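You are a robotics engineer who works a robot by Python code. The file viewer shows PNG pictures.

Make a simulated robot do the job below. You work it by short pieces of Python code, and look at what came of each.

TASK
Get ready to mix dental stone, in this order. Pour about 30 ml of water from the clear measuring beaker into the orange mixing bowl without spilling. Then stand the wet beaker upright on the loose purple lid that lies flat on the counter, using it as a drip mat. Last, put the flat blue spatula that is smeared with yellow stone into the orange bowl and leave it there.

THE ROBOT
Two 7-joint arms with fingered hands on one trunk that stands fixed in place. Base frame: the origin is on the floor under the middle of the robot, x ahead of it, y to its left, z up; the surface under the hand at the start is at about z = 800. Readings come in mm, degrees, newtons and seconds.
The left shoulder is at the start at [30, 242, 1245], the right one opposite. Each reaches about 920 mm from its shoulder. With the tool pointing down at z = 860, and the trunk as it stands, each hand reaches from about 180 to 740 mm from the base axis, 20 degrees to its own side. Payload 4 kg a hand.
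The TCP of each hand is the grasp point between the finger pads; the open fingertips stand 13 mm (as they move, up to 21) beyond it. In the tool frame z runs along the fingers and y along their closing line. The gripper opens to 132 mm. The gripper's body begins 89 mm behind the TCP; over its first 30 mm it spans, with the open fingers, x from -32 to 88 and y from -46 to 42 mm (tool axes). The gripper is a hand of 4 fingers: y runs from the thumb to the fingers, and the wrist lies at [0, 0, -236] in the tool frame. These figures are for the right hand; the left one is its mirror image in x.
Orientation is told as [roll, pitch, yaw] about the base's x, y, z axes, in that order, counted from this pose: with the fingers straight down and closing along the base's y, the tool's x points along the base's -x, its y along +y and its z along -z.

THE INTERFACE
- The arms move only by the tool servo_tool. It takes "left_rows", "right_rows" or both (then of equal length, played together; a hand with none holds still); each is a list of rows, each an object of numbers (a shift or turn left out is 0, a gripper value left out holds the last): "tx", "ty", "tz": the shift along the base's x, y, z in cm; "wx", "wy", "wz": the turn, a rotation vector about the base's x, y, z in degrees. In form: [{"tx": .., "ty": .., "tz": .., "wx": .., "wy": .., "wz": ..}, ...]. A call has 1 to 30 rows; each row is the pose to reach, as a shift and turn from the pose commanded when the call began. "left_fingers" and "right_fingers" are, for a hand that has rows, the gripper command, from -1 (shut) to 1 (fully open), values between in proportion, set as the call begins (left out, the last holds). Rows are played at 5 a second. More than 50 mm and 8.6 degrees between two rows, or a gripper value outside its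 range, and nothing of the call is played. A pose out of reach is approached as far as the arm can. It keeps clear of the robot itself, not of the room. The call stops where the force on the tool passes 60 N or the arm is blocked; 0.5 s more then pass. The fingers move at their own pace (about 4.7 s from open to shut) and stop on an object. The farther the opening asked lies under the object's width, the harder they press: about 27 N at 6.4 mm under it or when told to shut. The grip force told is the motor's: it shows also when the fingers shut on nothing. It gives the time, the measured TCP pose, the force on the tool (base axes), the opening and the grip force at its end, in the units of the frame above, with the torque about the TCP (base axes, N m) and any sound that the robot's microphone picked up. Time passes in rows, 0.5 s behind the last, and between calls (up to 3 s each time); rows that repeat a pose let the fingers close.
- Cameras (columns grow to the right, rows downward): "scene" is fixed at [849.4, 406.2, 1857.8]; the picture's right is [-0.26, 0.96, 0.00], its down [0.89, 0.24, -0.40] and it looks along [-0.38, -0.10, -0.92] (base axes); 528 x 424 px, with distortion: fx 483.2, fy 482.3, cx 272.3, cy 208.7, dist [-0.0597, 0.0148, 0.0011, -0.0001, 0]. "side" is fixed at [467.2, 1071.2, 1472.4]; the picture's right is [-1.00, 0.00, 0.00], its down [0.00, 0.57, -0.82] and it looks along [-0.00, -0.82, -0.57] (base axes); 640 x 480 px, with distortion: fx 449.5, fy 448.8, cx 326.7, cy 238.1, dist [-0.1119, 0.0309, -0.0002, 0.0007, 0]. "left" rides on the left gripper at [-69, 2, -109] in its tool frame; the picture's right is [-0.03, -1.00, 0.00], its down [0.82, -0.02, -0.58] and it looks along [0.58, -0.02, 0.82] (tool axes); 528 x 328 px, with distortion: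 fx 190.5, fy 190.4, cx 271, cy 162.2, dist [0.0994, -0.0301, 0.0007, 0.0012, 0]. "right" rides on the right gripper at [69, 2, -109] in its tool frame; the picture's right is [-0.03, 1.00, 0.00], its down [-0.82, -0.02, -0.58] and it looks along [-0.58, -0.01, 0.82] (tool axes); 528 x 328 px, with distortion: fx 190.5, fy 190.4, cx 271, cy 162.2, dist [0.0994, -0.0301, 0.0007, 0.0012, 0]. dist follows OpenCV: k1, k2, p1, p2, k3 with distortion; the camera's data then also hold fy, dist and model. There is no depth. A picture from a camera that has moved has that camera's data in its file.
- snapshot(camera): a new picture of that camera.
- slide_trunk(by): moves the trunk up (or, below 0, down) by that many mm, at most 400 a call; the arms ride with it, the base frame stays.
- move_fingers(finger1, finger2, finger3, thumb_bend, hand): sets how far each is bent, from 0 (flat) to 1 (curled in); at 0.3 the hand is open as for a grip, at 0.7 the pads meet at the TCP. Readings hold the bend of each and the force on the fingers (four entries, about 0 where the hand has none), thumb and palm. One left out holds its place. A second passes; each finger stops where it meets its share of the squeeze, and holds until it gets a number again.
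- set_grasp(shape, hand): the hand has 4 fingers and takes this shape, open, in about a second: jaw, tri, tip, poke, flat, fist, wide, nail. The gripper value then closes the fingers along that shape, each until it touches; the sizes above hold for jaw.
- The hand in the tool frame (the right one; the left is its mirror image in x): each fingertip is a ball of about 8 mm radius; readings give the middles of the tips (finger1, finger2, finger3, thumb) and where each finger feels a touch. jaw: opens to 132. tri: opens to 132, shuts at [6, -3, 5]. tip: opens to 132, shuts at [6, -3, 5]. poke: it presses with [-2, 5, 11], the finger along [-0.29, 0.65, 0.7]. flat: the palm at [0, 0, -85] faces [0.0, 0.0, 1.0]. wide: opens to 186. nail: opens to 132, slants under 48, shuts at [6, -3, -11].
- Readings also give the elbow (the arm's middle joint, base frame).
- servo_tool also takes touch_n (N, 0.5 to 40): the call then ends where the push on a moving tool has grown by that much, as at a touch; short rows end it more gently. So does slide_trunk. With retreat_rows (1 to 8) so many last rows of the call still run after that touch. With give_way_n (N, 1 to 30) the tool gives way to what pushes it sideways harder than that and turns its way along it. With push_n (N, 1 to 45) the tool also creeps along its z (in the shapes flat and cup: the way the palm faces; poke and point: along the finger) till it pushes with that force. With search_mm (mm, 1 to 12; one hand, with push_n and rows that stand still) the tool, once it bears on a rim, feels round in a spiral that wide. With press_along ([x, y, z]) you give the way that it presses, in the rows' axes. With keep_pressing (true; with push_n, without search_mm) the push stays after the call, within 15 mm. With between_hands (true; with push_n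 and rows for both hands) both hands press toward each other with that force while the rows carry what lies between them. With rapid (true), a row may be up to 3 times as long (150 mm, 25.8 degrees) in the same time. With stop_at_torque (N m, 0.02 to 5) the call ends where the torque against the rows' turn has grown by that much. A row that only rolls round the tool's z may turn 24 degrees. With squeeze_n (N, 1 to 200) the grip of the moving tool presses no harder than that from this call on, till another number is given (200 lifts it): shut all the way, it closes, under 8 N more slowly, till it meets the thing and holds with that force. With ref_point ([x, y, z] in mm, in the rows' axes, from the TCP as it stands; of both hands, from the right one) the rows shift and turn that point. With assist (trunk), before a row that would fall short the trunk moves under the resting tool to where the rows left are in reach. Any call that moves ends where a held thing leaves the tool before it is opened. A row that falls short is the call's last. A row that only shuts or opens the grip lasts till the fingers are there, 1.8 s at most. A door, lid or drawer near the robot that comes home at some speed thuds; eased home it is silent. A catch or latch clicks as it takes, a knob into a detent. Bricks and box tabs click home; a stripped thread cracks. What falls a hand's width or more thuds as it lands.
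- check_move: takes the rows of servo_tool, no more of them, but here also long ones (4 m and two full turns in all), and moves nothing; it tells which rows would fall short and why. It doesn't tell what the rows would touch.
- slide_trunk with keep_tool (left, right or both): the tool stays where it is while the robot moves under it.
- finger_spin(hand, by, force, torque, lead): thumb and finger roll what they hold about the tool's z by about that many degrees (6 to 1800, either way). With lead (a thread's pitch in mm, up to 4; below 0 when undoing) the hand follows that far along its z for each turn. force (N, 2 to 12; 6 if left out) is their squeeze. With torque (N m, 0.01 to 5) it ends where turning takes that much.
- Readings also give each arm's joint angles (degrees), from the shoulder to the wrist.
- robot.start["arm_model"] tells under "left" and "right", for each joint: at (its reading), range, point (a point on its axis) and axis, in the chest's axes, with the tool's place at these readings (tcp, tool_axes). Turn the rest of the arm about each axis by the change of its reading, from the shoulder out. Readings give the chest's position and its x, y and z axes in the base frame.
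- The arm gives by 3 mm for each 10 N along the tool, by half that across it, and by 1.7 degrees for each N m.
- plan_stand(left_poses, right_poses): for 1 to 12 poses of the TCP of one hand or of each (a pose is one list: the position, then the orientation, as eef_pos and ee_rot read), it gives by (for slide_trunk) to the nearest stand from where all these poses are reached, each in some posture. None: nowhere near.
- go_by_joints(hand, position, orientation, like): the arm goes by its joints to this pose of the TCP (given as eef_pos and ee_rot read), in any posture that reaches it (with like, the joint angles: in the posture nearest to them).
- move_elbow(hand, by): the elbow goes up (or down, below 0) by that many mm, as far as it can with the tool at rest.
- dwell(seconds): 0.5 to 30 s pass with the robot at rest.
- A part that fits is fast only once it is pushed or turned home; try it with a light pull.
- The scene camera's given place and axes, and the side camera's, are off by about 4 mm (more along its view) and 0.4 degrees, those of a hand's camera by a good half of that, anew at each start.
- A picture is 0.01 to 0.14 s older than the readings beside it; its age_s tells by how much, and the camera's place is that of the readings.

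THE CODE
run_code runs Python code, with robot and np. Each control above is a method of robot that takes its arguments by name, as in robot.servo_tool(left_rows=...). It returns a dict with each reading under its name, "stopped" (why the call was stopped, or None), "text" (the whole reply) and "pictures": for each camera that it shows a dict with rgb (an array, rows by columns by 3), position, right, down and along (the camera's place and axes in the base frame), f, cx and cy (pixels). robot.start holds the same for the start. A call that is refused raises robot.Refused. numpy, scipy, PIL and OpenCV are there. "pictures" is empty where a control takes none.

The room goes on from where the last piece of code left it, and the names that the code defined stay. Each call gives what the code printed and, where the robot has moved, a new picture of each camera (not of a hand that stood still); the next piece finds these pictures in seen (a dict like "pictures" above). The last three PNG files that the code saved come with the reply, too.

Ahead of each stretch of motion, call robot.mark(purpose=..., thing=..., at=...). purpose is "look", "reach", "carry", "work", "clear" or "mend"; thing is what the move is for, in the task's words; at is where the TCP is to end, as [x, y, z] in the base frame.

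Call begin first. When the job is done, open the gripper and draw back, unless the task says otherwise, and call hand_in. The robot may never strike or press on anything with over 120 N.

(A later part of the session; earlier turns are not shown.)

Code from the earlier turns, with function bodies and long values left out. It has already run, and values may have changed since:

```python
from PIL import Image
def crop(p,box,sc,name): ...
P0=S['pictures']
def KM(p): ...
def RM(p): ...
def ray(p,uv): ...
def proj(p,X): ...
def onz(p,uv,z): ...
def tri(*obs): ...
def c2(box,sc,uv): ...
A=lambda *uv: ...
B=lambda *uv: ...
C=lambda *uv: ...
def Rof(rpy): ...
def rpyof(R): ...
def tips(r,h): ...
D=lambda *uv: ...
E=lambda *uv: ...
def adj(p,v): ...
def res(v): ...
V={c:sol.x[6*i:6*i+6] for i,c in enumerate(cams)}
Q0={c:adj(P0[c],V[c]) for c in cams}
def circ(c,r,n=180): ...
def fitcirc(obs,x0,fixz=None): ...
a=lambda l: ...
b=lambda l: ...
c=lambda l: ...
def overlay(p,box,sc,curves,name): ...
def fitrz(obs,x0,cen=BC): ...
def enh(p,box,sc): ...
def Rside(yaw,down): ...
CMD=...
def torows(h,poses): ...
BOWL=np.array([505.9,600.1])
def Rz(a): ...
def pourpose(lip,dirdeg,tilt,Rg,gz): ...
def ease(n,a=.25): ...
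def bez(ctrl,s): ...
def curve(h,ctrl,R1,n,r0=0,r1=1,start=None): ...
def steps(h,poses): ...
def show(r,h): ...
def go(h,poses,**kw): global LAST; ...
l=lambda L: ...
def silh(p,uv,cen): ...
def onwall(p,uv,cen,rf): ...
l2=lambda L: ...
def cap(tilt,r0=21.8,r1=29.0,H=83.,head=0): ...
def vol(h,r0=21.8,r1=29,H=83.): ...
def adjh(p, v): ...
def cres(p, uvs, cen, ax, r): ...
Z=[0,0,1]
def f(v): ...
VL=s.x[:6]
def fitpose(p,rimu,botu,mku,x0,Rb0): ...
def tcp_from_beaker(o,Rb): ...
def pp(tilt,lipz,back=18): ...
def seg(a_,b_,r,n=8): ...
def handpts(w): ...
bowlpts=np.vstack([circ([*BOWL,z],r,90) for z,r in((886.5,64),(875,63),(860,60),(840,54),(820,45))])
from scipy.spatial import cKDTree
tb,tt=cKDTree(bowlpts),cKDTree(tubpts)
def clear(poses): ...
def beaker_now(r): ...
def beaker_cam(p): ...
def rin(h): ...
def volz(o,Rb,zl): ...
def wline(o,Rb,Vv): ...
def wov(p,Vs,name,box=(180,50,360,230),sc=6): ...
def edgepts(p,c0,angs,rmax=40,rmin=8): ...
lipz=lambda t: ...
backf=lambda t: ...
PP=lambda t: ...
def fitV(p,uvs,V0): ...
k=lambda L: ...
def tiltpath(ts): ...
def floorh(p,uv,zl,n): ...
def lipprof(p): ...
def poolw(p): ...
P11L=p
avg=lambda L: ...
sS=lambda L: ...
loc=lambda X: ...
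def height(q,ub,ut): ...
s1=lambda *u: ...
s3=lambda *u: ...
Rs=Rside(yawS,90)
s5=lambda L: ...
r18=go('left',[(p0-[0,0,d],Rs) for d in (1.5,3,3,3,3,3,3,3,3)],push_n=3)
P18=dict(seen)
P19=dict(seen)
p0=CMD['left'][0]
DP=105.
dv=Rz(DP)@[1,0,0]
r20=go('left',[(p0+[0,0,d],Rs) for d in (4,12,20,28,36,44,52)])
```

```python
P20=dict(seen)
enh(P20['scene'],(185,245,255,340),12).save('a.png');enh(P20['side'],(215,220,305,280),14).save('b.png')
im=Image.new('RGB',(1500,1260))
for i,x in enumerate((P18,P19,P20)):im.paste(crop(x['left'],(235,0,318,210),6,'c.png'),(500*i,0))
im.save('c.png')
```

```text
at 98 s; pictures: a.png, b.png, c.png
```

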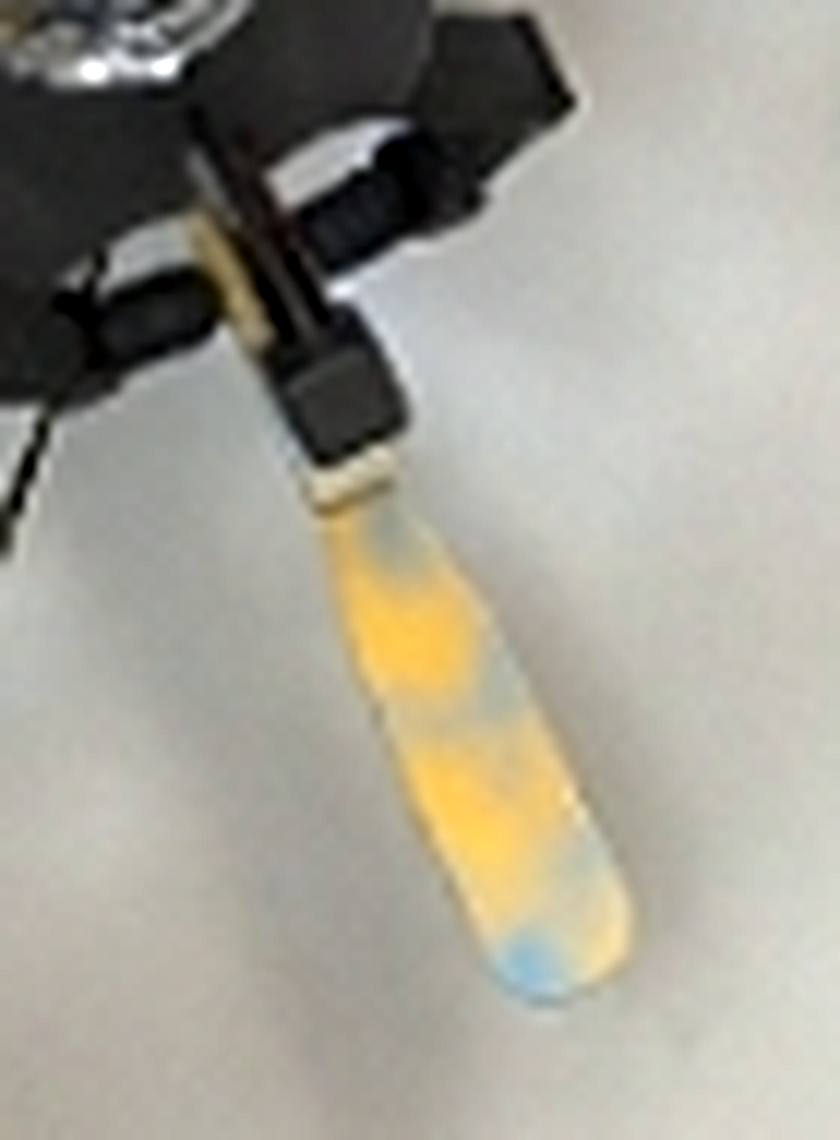

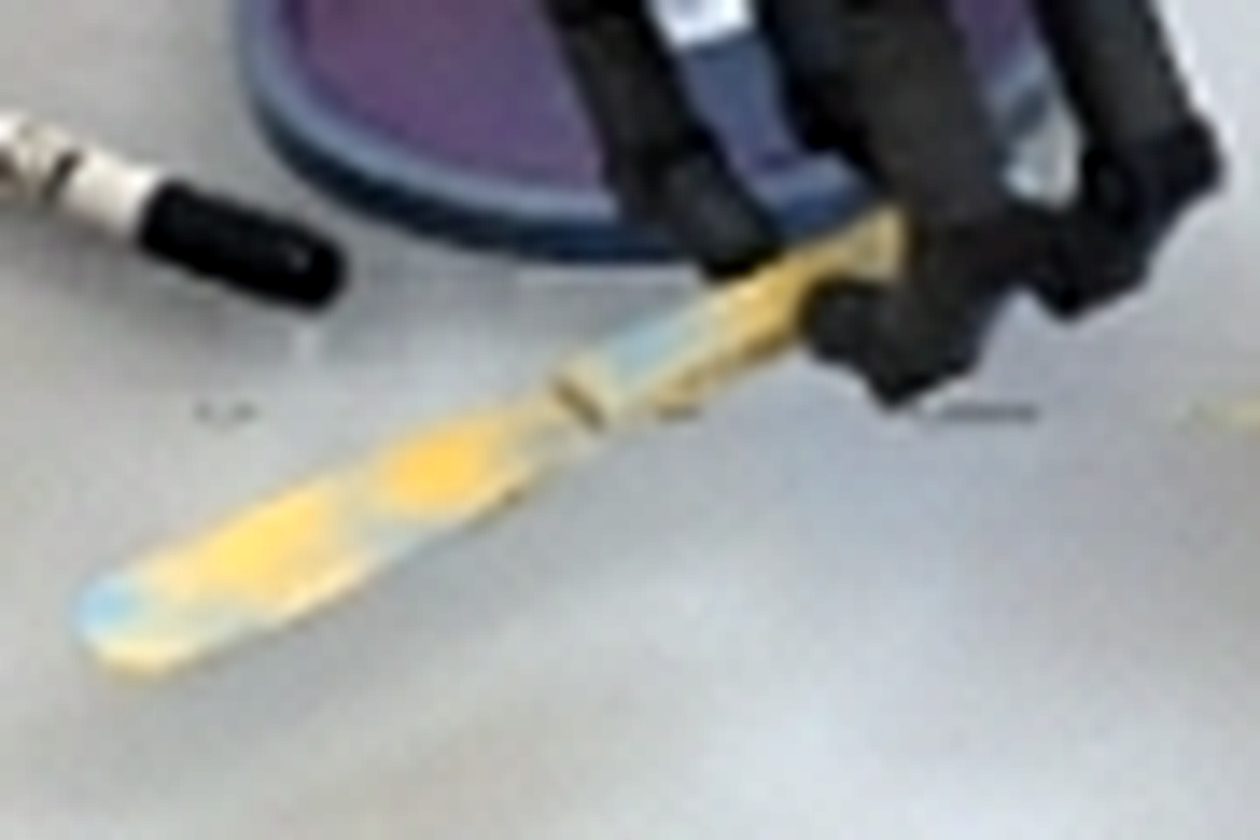

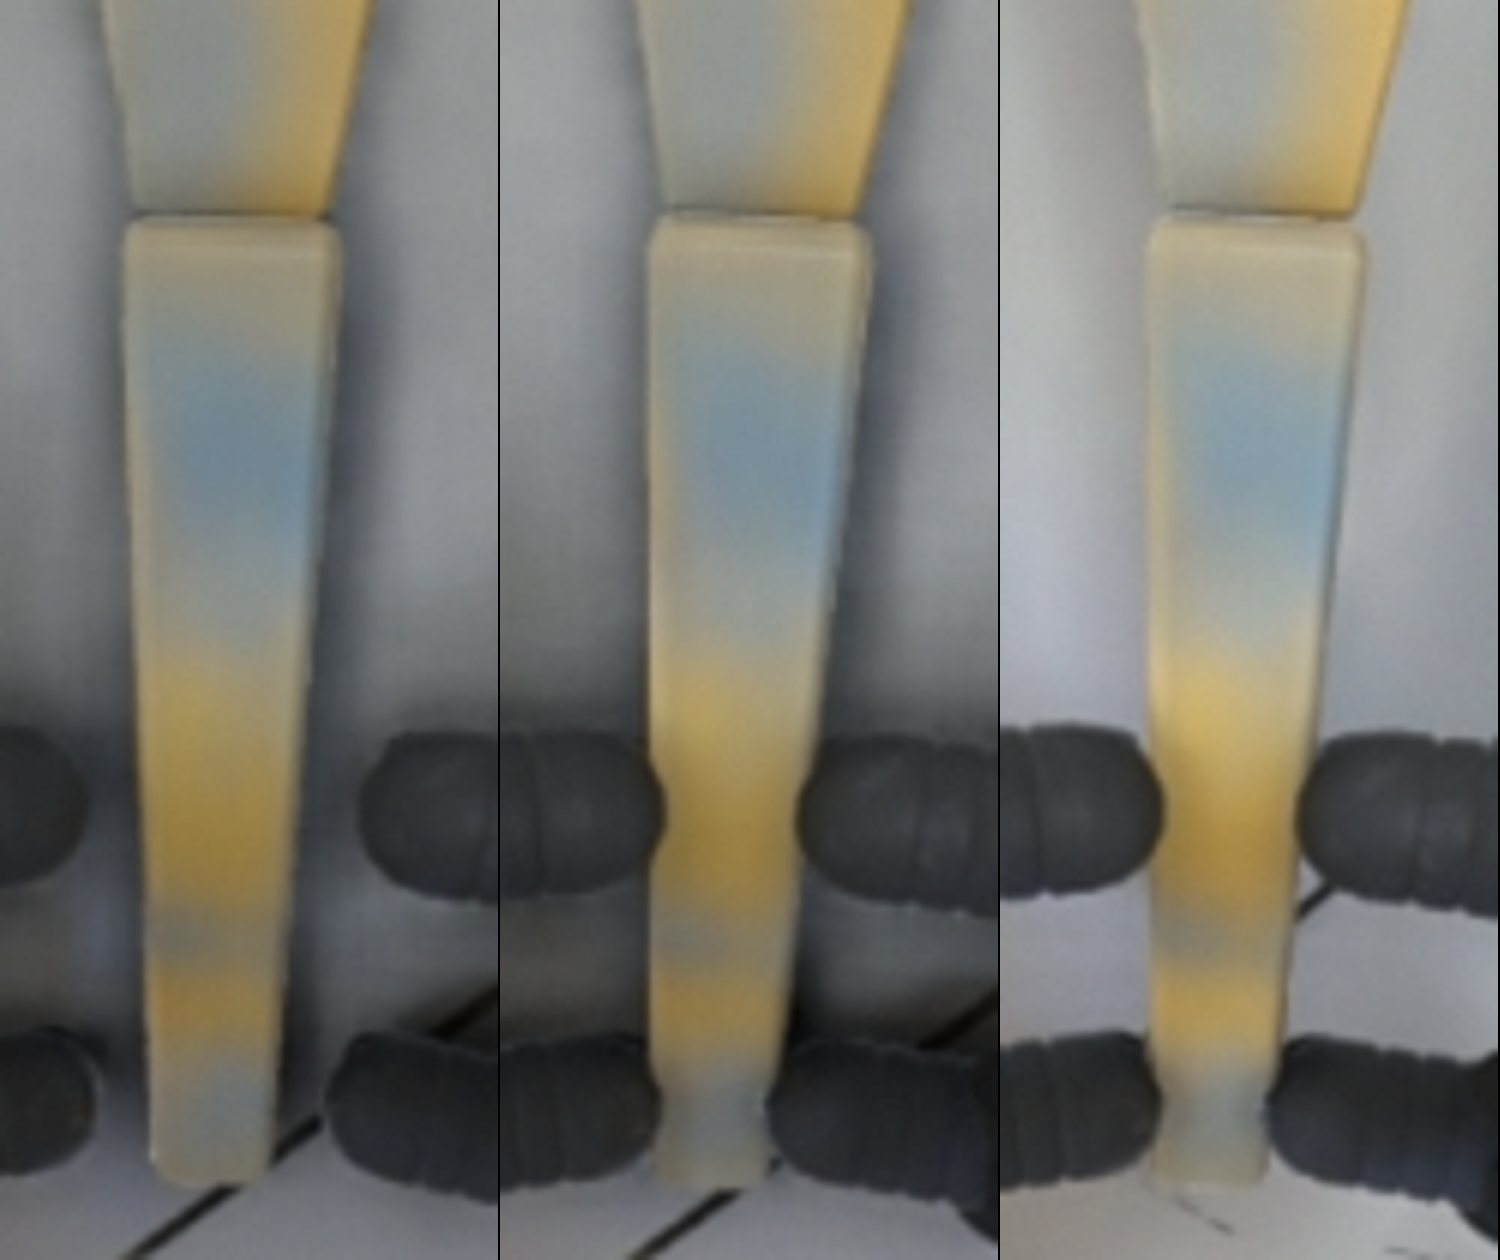

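```python
tipw,e=tri((Q0['scene'],c2((185,245),12,(585,990))),(Q0['side'],c2((215,220),14,(98,657))))
pT=np.array(r20['left_eef_pos']);RT=Rof(r20['left_ee_rot']);print(RT.T@(tipw-pT),e)
stw,e=tri((Q0['scene'],c2((185,245),12,(355,498))),(Q0['side'],c2((215,220),14,(580,402))));print(RT.T@(stw-pT),e)
rimB=[c2((170,160),6,u) for u in [(167,350),(190,480),(260,590),(380,672),(520,698),(660,672),(790,585),(865,460),(886,320),(860,190)]]
print(fitcirc([(adjh(P11L,VL),rimB)],[506,600,886,63],fixz=886))
tipT=np.array([-156.,-4.5,-5.]);axT=tipT-[0,0,-5];axT/=np.linalg.norm(axT);nT=np.cross([0,0,1],axT)
BW=np.array([506.7,600.2])
def sp_pose(tip,dirdeg,ang):
    d=Rz(dirdeg)@[1,0,0];a_=d*np.cos(np.radians(ang))-np.array(Z)*np.sin(np.radians(ang));zt=-d*np.sin(np.radians(ang))-np.array(Z)*np.cos(np.radians(ang))
    R=np.c_[a_,np.cross(zt,a_),zt]@np.c_[axT,nT,[0,0,1]].T
    return (np.array(tip)-R@tipT,R)
spT=np.array([tipT-axT*s_+nT*w*np.interp(s_,[0,3,10,68,97,190],[2,8,13,12.5,8,7]) for s_ in np.linspace(0,189,64) for w in(-1,0,1)])
camT=np.array([[x,y,z] for x in(-88,-55) for y in(-14,16) for z in(-89,-125)])
prof=np.array([(0,806),(29.7,806),(37.5,813.7),(46,828),(54,850),(59,870),(61.5,886),(63,887),(64.5,886)])
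sp_=np.linspace(0,len(prof)-1,90);bs=np.vstack([circ([*BW,np.interp(i,range(len(prof)),prof[:,1])],np.interp(i,range(len(prof)),prof[:,0]),240) for i in sp_]);tb2=cKDTree(np.vstack([bs,bowlpts]))
Hn=np.vstack([np.vstack([seg([sx,sy*13,-11.5],[sx,sy*33,-25],9),seg([sx,sy*33,-25],[sx,sy*55,-50],13),seg([sx,sy*55,-50],[sx,sy*30,-95],14)]) for sx in(-18,18) for sy in(-1,1)]+[seg([0,-12,-115],[0,12,-115],42),seg([0,0,-130],[0,0,-236],45)])
def clear2(poses):
    for p,R in poses:
        X=p+spT@R.T;Y=p+Hn[:,:3]@R.T;Cc=p+camT@R.T
        print(p,'tip',p+R@tipT,'blade %.0f handle %.0f hand %.0f cam %.0f tub %.0f'%(tb2.query(X[:30])[0].min(),tb2.query(X[60:])[0].min(),(tb2.query(Y)[0]-Hn[:,3]).min(),tb2.query(Cc)[0].min(),tt.query(np.vstack([X,Cc]))[0].min()))
tipF=np.r_[BW,810]+dv*32
pF,RF=sp_pose(tipF,DP,40.5);pA=pF+[0,0,14]-dv*6
p0=CMD['left'][0]
ps=curve('left',[p0+[-5,40,110],pA+[10,-150,150],pA-dv*35+[0,0,90],pA],RF,28,0,.8)
print(steps('left',ps));clear2(ps+[(pF,RF)])
print(robot.check_move(left_rows=torows('left',ps+[(pF,RF)]))['text'])
```

```text
[-156.6   -3.4   -3. ] [0.5, 0.5]
[-61.6  -2.5  -7.6] [0.2, 0.2]
(array([508.8, 600.1, 886. ,  62.5]), 0.46)
(np.float64(24.466576271855917), np.float64(4.431421649228045))
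[585.  178.8 847. ] tip [702.  282.1 851.6] blade 300 handle 314 hand 294 cam 313 tub 132
[584.7 180.6 851.5] tip [700.4 285.5 854.8] blade 296 handle 310 hand 293 cam 310 tub 129
[584.3 183.8 859. ] tip [697.5 291.3 860.2] blade 290 handle 305 hand 289 cam 305 tub 125
[583.4 188.7 869.5] tip [693.2 299.8 867.6] blade 280 handle 297 hand 285 cam 299 tub 120
[582.1 196.  882.8] tip [687.2 311.3 877. ] blade 267 handle 286 hand 279 cam 289 tub 113
[580.1 206.  898.8] tip [679.2 326.2 888. ] blade 251 handle 272 hand 271 cam 278 tub 105
[577.3 219.4 916.9] tip [669.1 344.6 900.1] blade 231 handle 255 hand 262 cam 264 tub 97
[574.1 235.4 935.1] tip [657.4 365.3 911.8] blade 209 handle 236 hand 251 cam 250 tub 91
[570.5 252.7 951.8] tip [645.2 386.5 921.9] blade 188 handle 218 hand 241 cam 235 tub 88
[566.9 271.1 966.7] tip [632.6 407.9 930.1] blade 166 handle 200 hand 231 cam 222 tub 89
[563.3 290.3 979.5] tip [619.7 429.3 936.3] blade 145 handle 182 hand 221 cam 209 tub 93
[559.7 310.  990.1] tip [606.6 450.4 940.3] blade 124 handle 165 hand 212 cam 196 tub 101
[556.3 330.  998.3] tip [593.6 470.8 942.1] blade 104 handle 148 hand 201 cam 185 tub 111
[ 553.   350.1 1004.1] tip [580.6 490.4 941.4] blade 85 handle 131 hand 189 cam 174 tub 123
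[ 550.   370.  1007.2] tip [567.9 509.  938.4] blade 68 handle 116 hand 177 cam 164 tub 137
[ 547.2  389.4 1007.8] tip [555.4 526.2 933. ] blade 52 handle 100 hand 164 cam 154 tub 148
[ 544.7  408.2 1005.9] tip [543.3 541.9 925.2] blade 38 handle 85 hand 151 cam 145 tub 157
[ 542.4  426.1 1001.4] tip [531.6 555.9 915.3] blade 31 handle 71 hand 137 cam 136 tub 163
[540.4 442.9 994.5] tip [520.4 568.  903.2] blade 28 handle 56 hand 121 cam 126 tub 164
[538.6 458.4 985.3] tip [509.6 578.  889.1] blade 26 handle 41 hand 104 cam 115 tub 163
[537.  472.5 974. ] tip [505.4 590.3 876.5] blade 29 handle 29 hand 87 cam 106 tub 162
[535.5 484.1 961.9] tip [504.  601.9 864.3] blade 37 handle 23 hand 71 cam 95 tub 163
[534.4 492.7 950.4] tip [502.8 610.4 852.9] blade 41 handle 21 hand 57 cam 84 tub 164
[533.4 498.8 940.5] tip [501.8 616.6 842.9] blade 32 handle 18 hand 46 cam 74 tub 167
[532.6 503.  932.3] tip [501.  620.7 834.8] blade 25 handle 14 hand 37 cam 65 tub 169
[532.  505.6 926.4] tip [500.5 623.4 828.8] blade 19 handle 12 hand 30 cam 59 tub 170
[531.6 507.1 922.8] tip [500.1 624.9 825.2] blade 16 handle 10 hand 26 cam 55 tub 171
[531.5 507.5 921.6] tip [500.  625.3 824. ] blade 15 handle 9 hand 25 cam 54 tub 171
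[530.  513.3 907.6] tip [498.4 631.1 810. ] blade 1 handle 3 hand 10 cam 39 tub 174
every row is in reach
left fingertips at the last pose, as now bent (base frame): [[512.0, 530.0, 906.0], [520.0, 505.0, 930.0], [545.0, 512.0, 930.0], [538.0, 539.0, 906.0]]
at 98 s; pictures: scene, side
```

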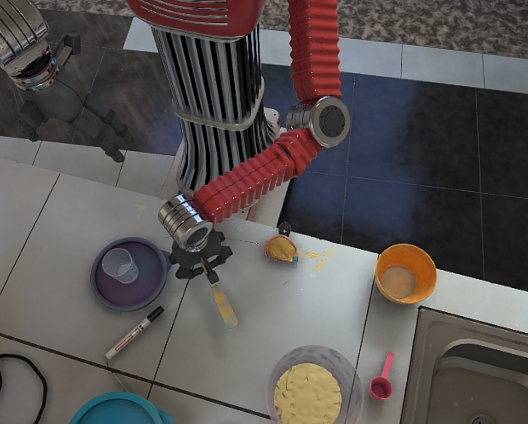

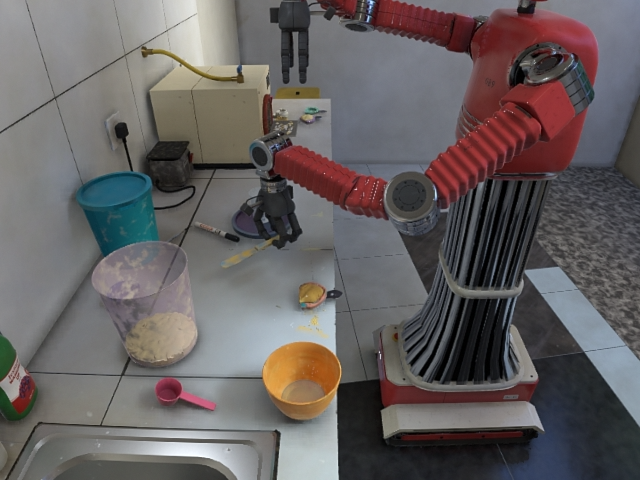

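```python
tipT=np.array([-156.4,-3.8,-3.5]);axT=tipT-[0,0,-5];axT/=np.linalg.norm(axT);nT=np.cross([0,0,1],axT);nT/=np.linalg.norm(nT);zT=np.cross(axT,nT)
def sp_pose(tip,dirdeg,ang):
    d=Rz(dirdeg)@[1,0,0];a_=d*np.cos(np.radians(ang))-np.array(Z)*np.sin(np.radians(ang));zt=-d*np.sin(np.radians(ang))-np.array(Z)*np.cos(np.radians(ang))
    R=np.c_[a_,np.cross(zt,a_),zt]@np.c_[axT,nT,zT].T
    return (np.array(tip)-R@tipT,R)
spT=np.array([tipT-axT*s_+nT*w*np.interp(s_,[0,3,10,68,97,190],[2,8,13,12.5,8,7]) for s_ in np.linspace(0,189,64) for w in(-1,0,1)])
tipF=np.r_[BW+[.5,0],810]+dv*32
pF,RF=sp_pose(tipF,DP,40.3);pA=pF+[0,0,14]-dv*6
ps=curve('left',[p0+[-5,40,110],pA+[10,-150,150],pA-dv*35+[0,0,90],pA],RF,28,0,.8);clear2(ps[-1:]+[(pF,RF)])
r21=go('left',ps)
```

```text
[532.2 507.  921.3] tip [500.5 625.3 824. ] blade 15 handle 9 hand 25 cam 56 tub 170
[530.6 512.8 907.3] tip [498.9 631.1 810. ] blade 1 handle 2 hand 10 cam 41 tub 174
stopped None t 104.3
left_eef_pos: [532.2, 507.7, 922.1]
left_ee_rot: [1.0, 39.6, 106.9]
left_ft_force: [0.2, 0.3, 0.1]
left_wrist_torque: [-0.03, -0.02, -0.01]
left_width: 12.7
left_gripper_force: 4.4
left_shape: nail
left_bend: [0.72, 0.72, 0.72, 0.56]
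left_finger forces: [2.6, 2.9, 3.2, 0.0, 2.4, 0.1]
left_fingertips: [[-17.8, 13.1, -11.4], [17.6, 13.3, -12.5], [17.8, -14.0, -11.9], [-18.0, -14.9, -11.1]]
left_touch: [[-18.0, 6.9, -10.4], [17.5, 7.5, -11.9], [17.1, -6.5, -11.8], [-18.5, -8.2, -10.9]]
left_joint angles: [44.6, 57.5, -27.8, 54.3, -80.5, 91.7, 0.8]
left_elbow: [186.0, 533.6, 1115.0]
left joints allow a turn about the tool's z of: [170.0, -170.0]
trunk travel left (down, up): [-471.0, 284.0]
chest position: [11.2, 0.4, 1244.4]
cmd [532.2 507.  921.3] [  1.2  39.7 106.8]
at 104 s; pictures: scene, left, side
```

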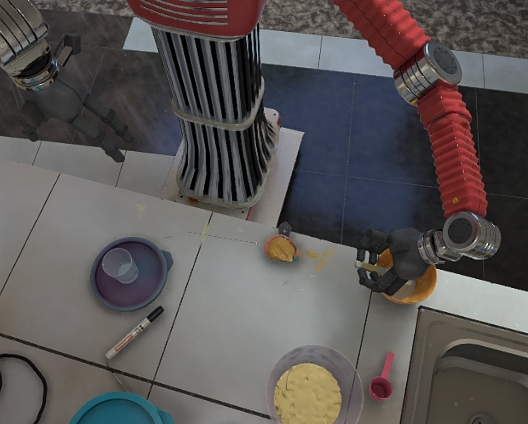

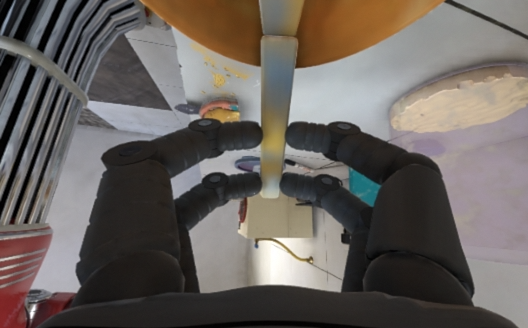

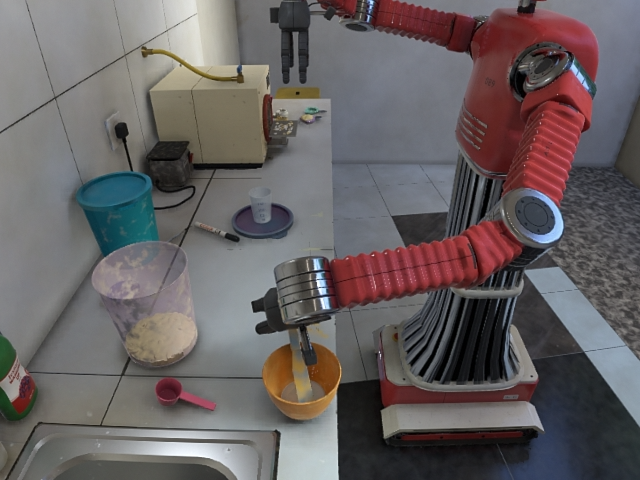

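```python
P21=dict(seen)
def spov(r,P):
    p=np.array(r['left_eef_pos']);R=Rof(r['left_ee_rot']);X=p+spT@R.T
    cv=[(X[0::3],(255,0,0)),(X[2::3],(255,0,0)),(circ([*BW,886.3],63.5),(0,0,255))]
    overlay(adj(P['side'],V['side']),(255,310,355,425),9,cv,'a.png');overlay(adj(P['scene'],V['scene']),(345,220,455,315),9,cv,'b.png')
    q=adjh(P['left'],VL);c_=circ([*BW,886.3],63.5,360)[225:345]
    overlay(q,(120,0,470,210),4,[(X[0::3][26:],(255,0,0)),(X[2::3][26:],(255,0,0)),(c_,(0,0,255))],'c.png')
spov(r21,P21)
```

```text
at 104 s; pictures: a.png, b.png, c.png
```

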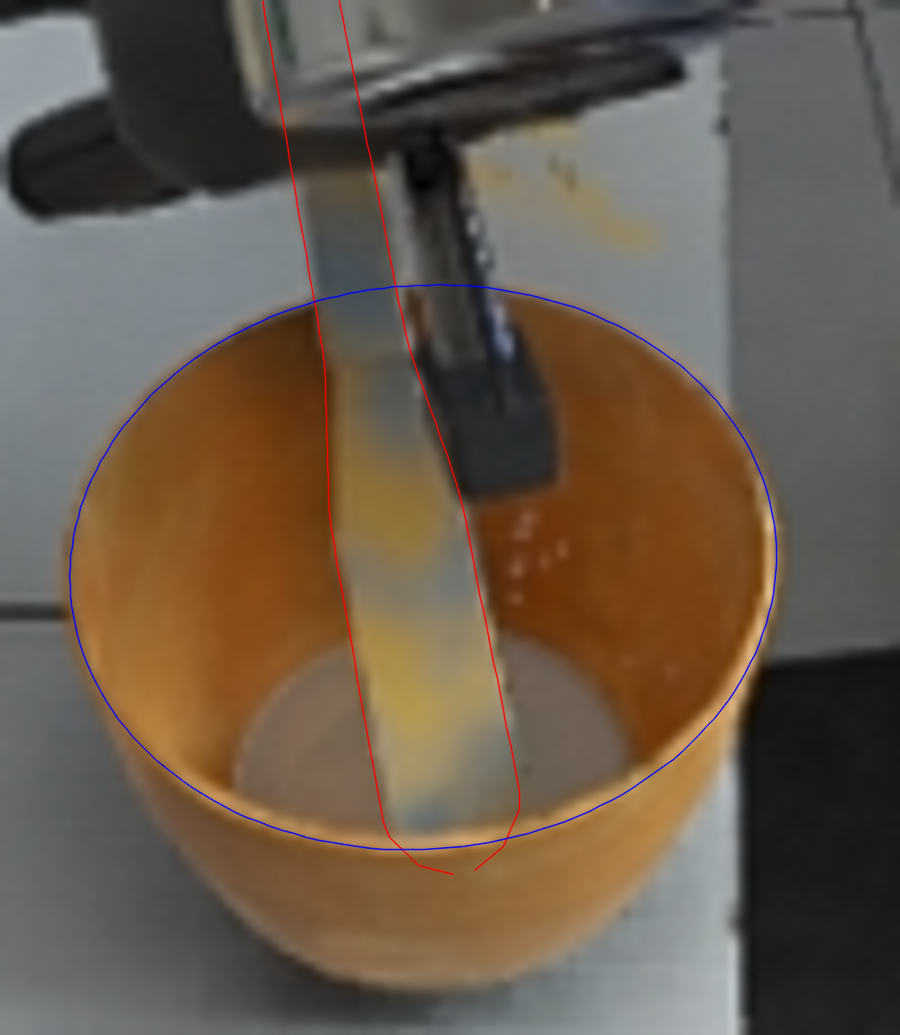

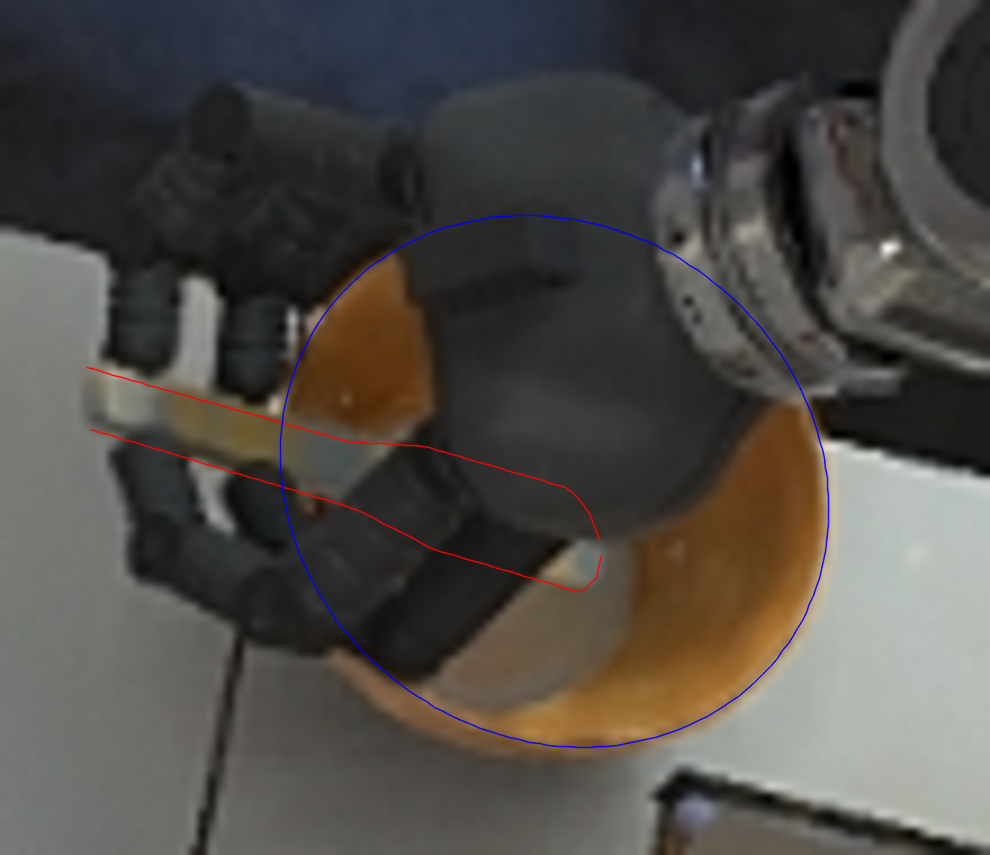

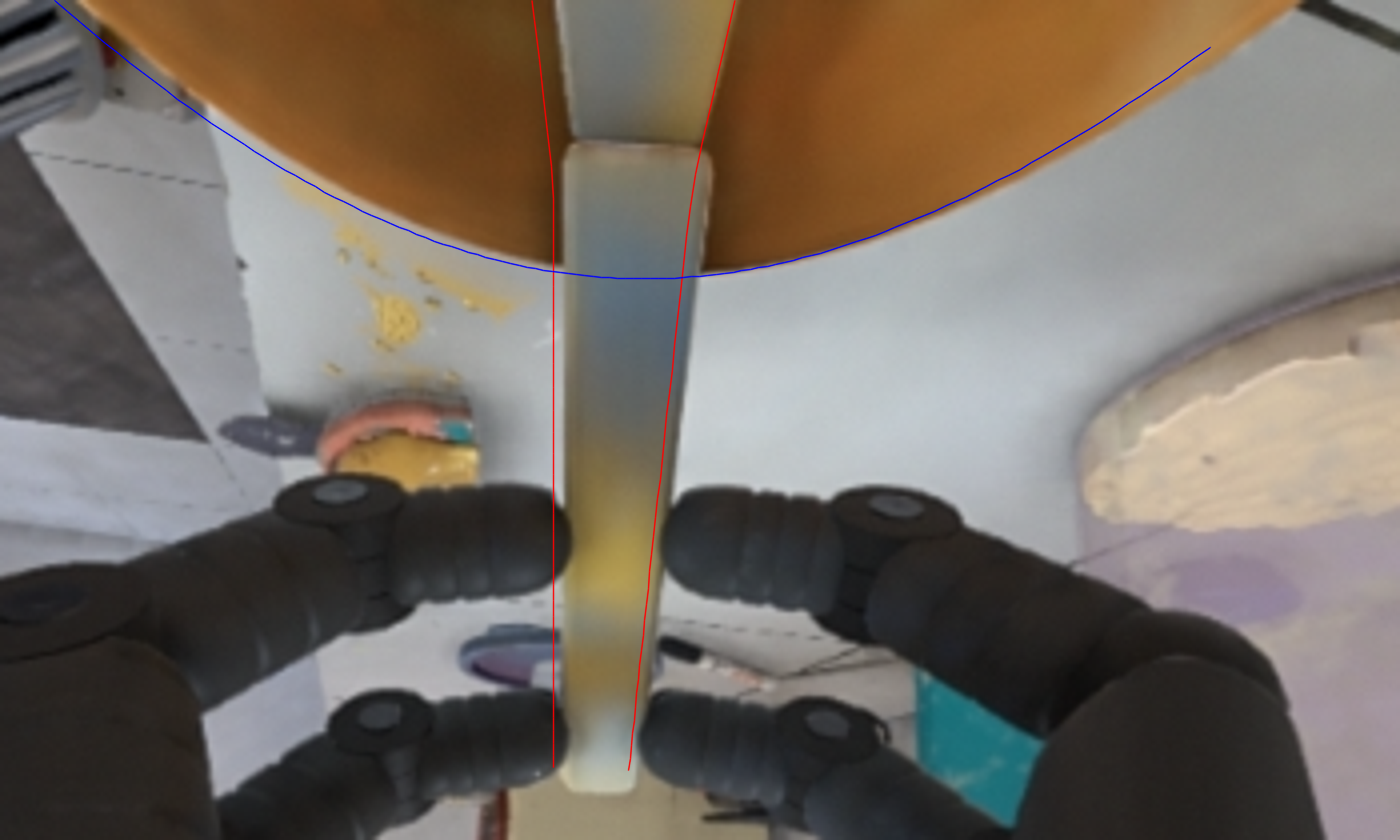

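```python
ps=curve('left',[pF-[0,0,1.2]],RF,8)
r22=go('left',ps,touch_n=2.5)
clear2([(np.array(r22['left_eef_pos']),Rof(r22['left_ee_rot']))])
```

```text
stopped None t 106.2
left_eef_pos: [531.3, 513.8, 906.9]
left_ee_rot: [0.8, 39.5, 106.8]
left_ft_force: [0.4, -0.6, 0.9]
left_wrist_torque: [0.04, 0.02, 0.02]
left_width: 13.1
left_gripper_force: 5.0
left_shape: nail
left_bend: [0.72, 0.72, 0.72, 0.55]
left_finger forces: [2.5, 2.8, 3.2, 0.0, 2.4, 0.1]
left_fingertips: [[-18.2, 13.6, -11.2], [17.8, 12.1, -10.9], [18.2, -13.6, -12.9], [-18.8, -15.7, -12.0]]
left_touch: [[-18.4, 6.7, -11.1], [18.2, 7.2, -11.2], [18.0, -7.2, -10.3], [-18.6, -8.2, -12.0]]
left_joint angles: [44.8, 56.6, -28.2, 51.2, -80.9, 91.4, -2.0]
left_elbow: [190.6, 533.0, 1108.5]
left joints allow a turn about the tool's z of: [170.0, -170.0]
trunk travel left (down, up): [-471.0, 284.0]
chest position: [11.2, 0.1, 1244.4]
cmd [530.6 512.8 906.1] [  1.2  39.7 106.8]
[531.3 513.8 906.9] tip [499.5 632.5 810.1] blade 1 handle 2 hand 9 cam 41 tub 173
at 106 s; pictures: scene, left, side
```

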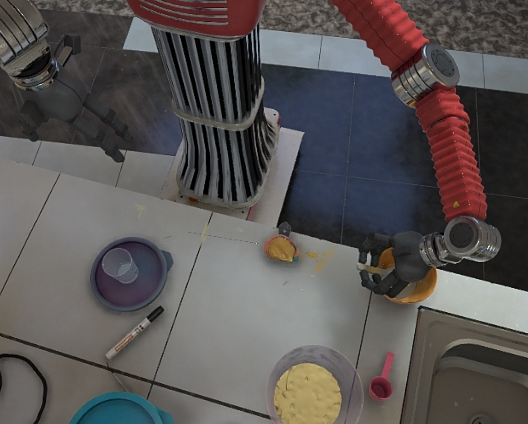

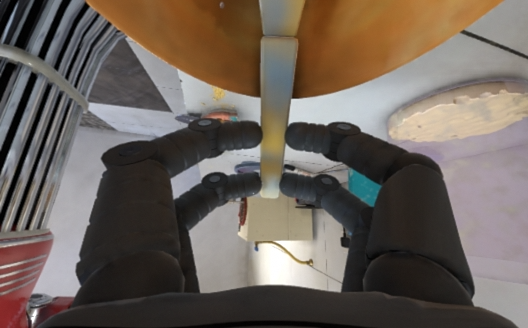

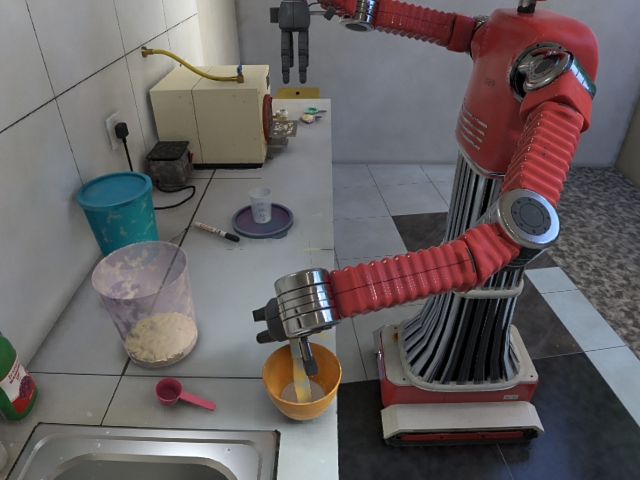

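```python
P22=dict(seen);spov(r22,P22)
```

```text
at 106 s; pictures: a.png, b.png, c.png
```

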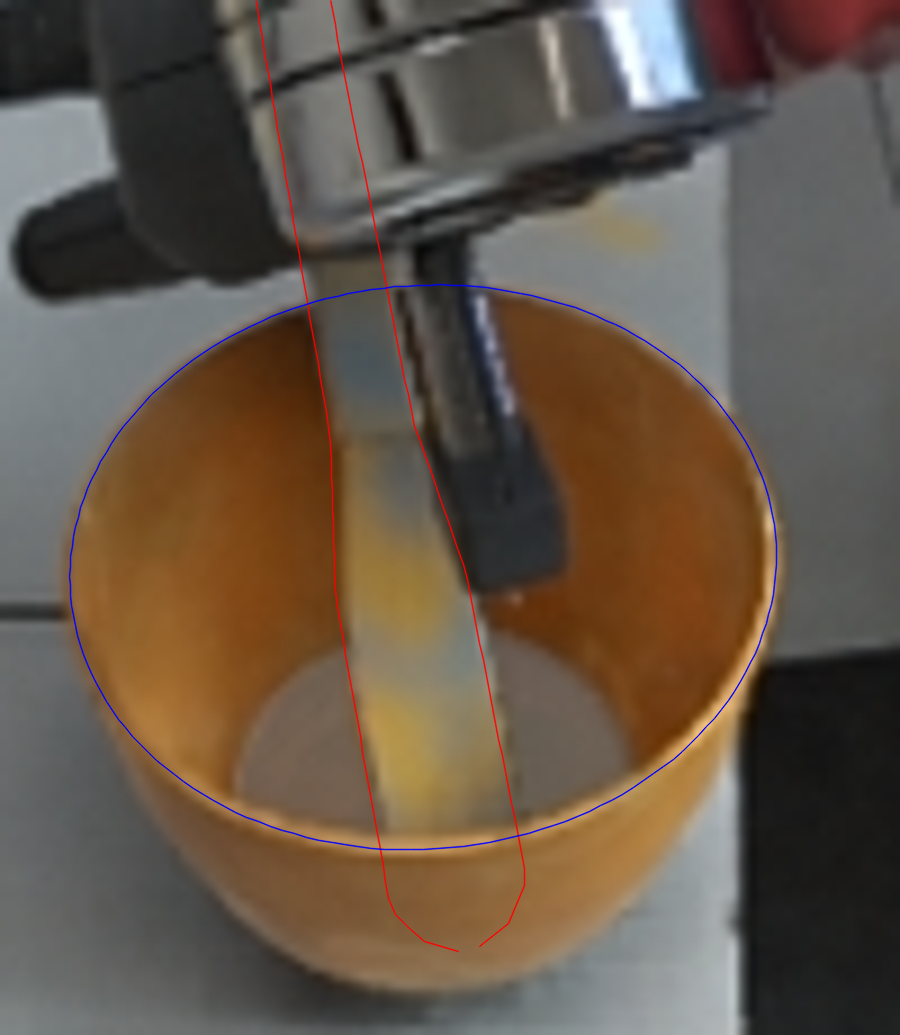

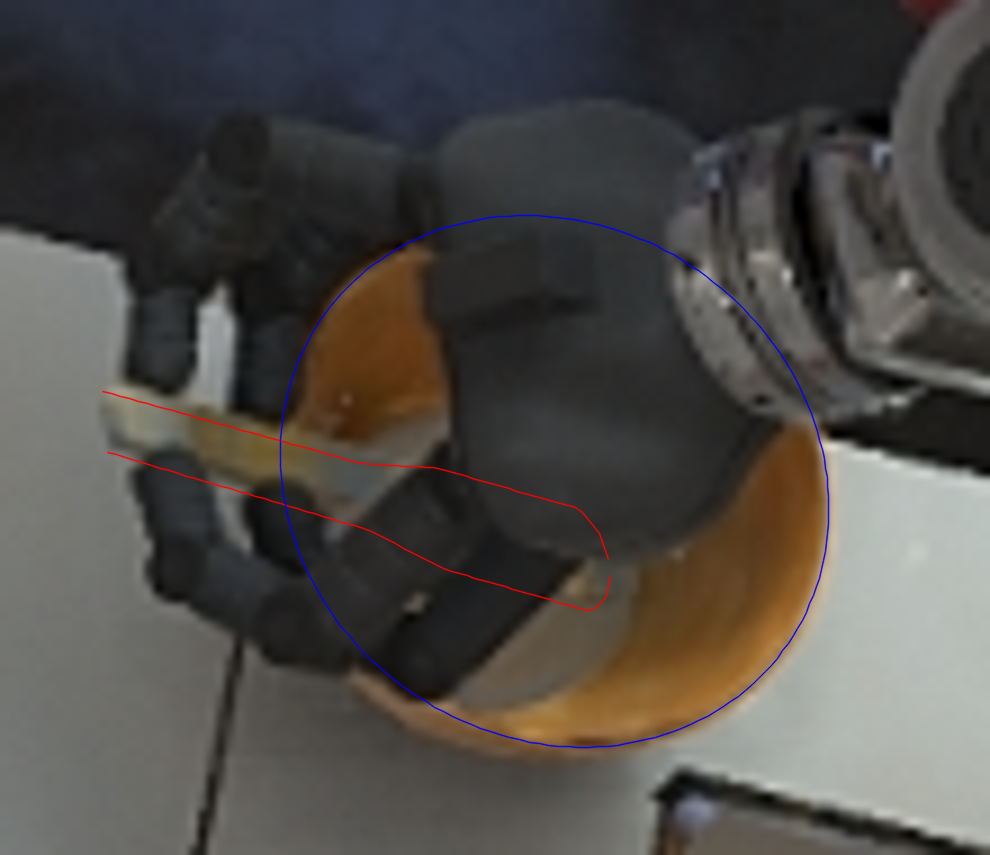

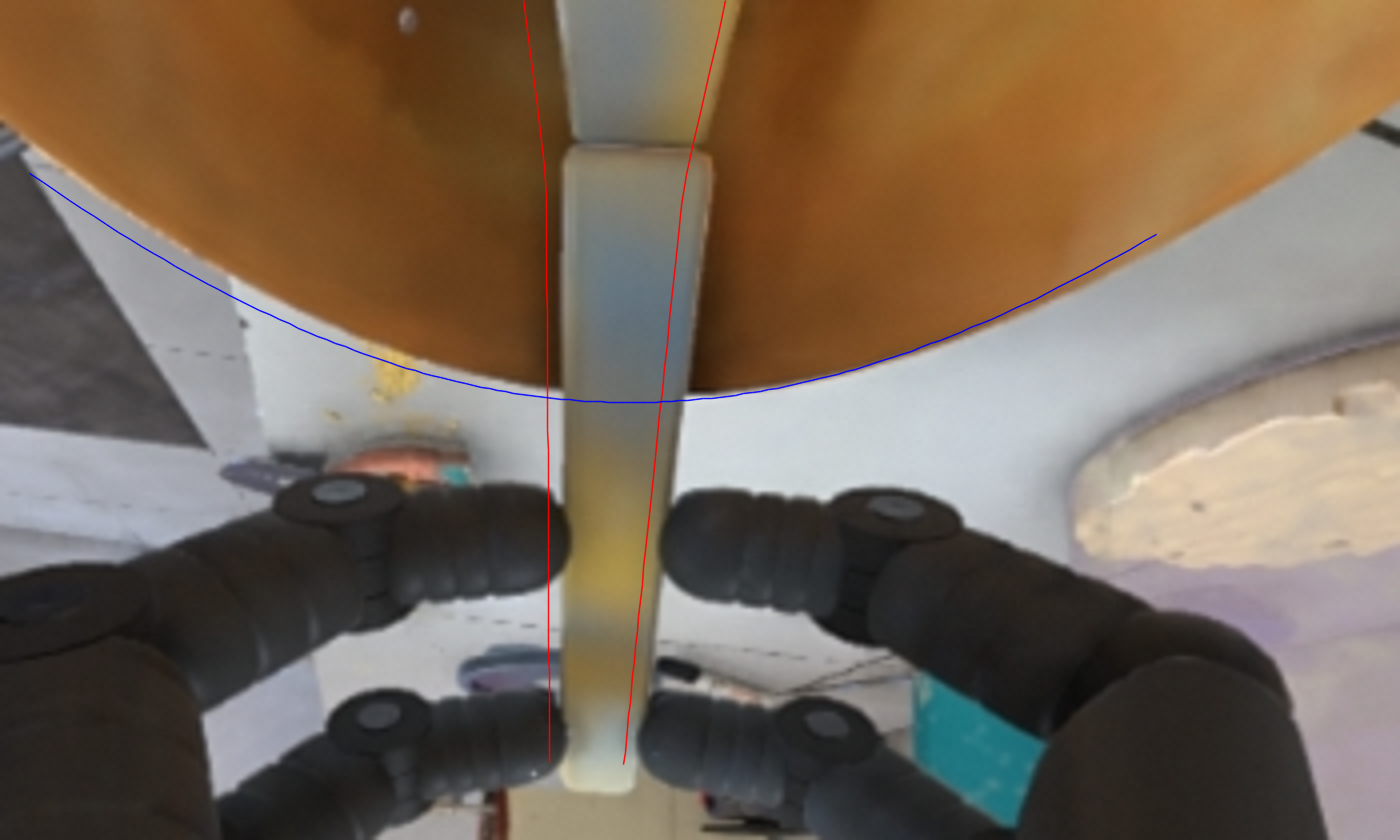

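```python
p0,RF=CMD['left'];endp=np.array([470.,500,1060])
robot.mark(purpose='clear',thing='flat blue spatula in the orange bowl',at=list(map(float,endp)))
r23=go('left',[(p0,RF)]*3,left_fingers=28/66-1)
```

```text
stopped None t 108.0
left_eef_pos: [531.1, 514.2, 906.7]
left_ee_rot: [1.0, 39.6, 106.9]
left_ft_force: [0.3, 0.1, 0.6]
left_mean force: [0.13, -0.08, 0.33]
left_wrist_torque: [-0.02, 0.01, -0.01]
left_width: 27.5
left_gripper_force: 0.1
left_shape: nail
left_bend: [0.67, 0.67, 0.67, 0.51]
left_finger forces: [0.0, 0.0, 0.1, 0.0, 0.0, 0.1]
left_fingertips: [[-17.9, 22.0, -10.8], [17.8, 22.1, -11.4], [17.9, -22.1, -11.4], [-18.5, -21.7, -11.1]]
left_joint angles: [44.8, 56.6, -28.2, 51.2, -80.9, 91.4, -2.0]
left_elbow: [190.6, 533.0, 1108.5]
left joints allow a turn about the tool's z of: [170.0, -170.0]
trunk travel left (down, up): [-471.0, 284.0]
chest position: [11.2, 0.4, 1244.4]
cmd [530.6 512.8 906.1] [  1.2  39.7 106.8]
at 108 s; pictures: scene, left, side
```

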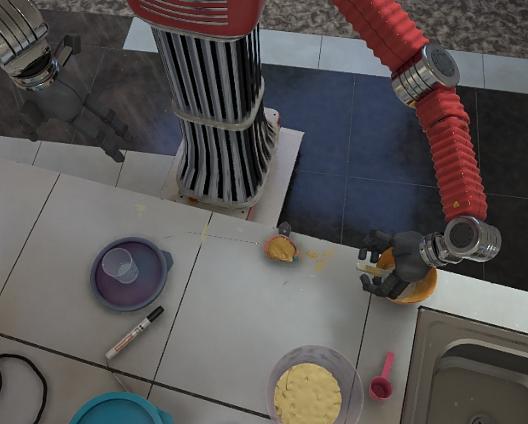

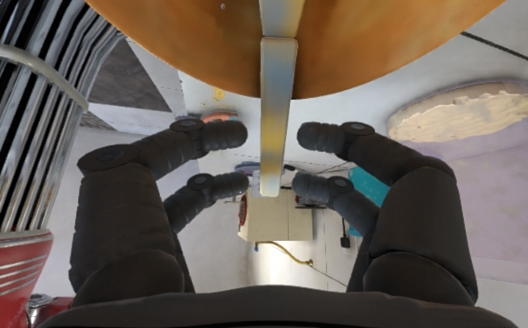

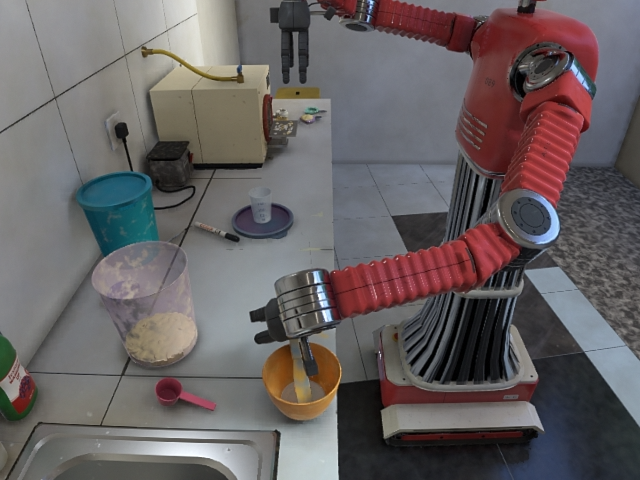

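```python
endp=np.array([410.,520,1040])
ps=curve('left',[p0-RF[:,2]*35+[0,0,45],[490,535,1030],endp],RF,12)
ck=robot.check_move(left_rows=torows('left',ps))['text'];print(ck,steps('left',ps))
if ck.startswith('every'):
    robot.mark(purpose='clear',thing='flat blue spatula in the orange bowl',at=list(map(float,endp)))
    r24=go('left',ps,left_fingers=1)
```

```text
every row is in reach
left fingertips at the last pose, as now bent (base frame): [[384.0, 535.0, 1039.0], [392.0, 508.0, 1062.0], [434.0, 520.0, 1061.0], [426.0, 547.0, 1038.0]] (np.float64(22.38604775385616), np.float64(1.2759706826159055e-14))
stopped None t 110.9
left_eef_pos: [413.2, 519.2, 1040.0]
left_ee_rot: [1.0, 39.6, 106.9]
left_ft_force: [-0.1, 0.4, -0.7]
left_wrist_torque: [-0.01, 0.03, 0.03]
left_width: 132.1
left_gripper_force: 0.1
left_shape: nail
left_bend: [0.3, 0.3, 0.3, 0.3]
left_finger forces: [0.0, 0.1, 0.1, 0.0, 0.0, 0.0]
left_fingertips: [[-18.0, 74.2, 5.1], [17.7, 73.3, 4.8], [18.4, -74.1, 4.7], [-19.8, -73.2, 6.4]]
left_joint angles: [12.0, 95.1, -19.1, 84.8, -44.0, 77.8, 2.0]
left_elbow: [56.3, 594.1, 1270.6]
left joints allow a turn about the tool's z of: [170.0, -230.0]
trunk travel left (down, up): [-471.0, 284.0]
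chest position: [10.7, 0.8, 1245.5]
cmd [ 410.  520. 1040.] [  1.2  39.7 106.8]
at 111 s; pictures: scene, left, side
```

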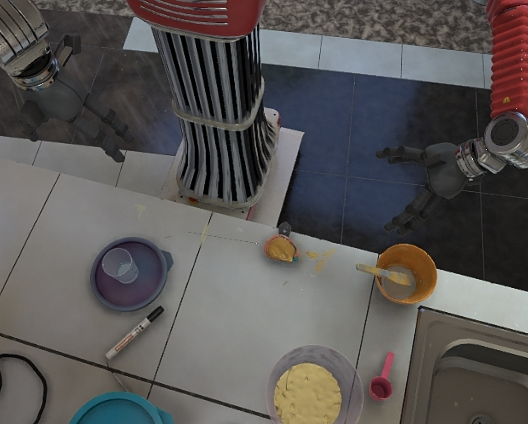

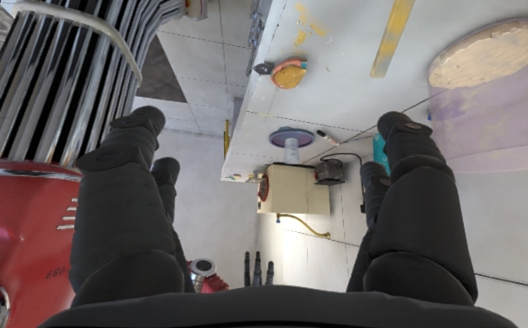

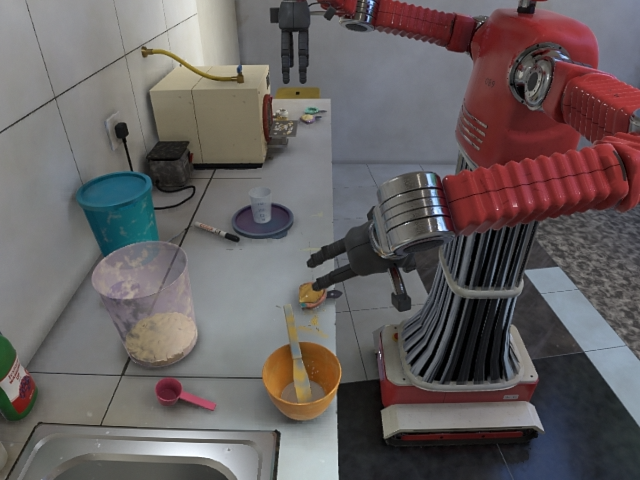

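```python
P24={c_:robot.snapshot(camera=c_)['pictures'][c_] for c_ in ('scene','side')}
im=Image.new('RGB',(1600,1720))
for i,x in enumerate((P0,P24)):im.paste(crop(x['scene'],(60,209,460,424),4,'a.png'),(0,860*i))
im.save('a.png')
im=Image.new('RGB',(1600,1160))
for i,x in enumerate((P0,P24)):im.paste(crop(x['side'],(180,170,380,460),4,'b.png'),(800*i,0))
im.save('b.png')
crop(P24['scene'],(345,225,455,320),9,'c.png')
```

```text
at 111 s; pictures: a.png, b.png, c.png
```

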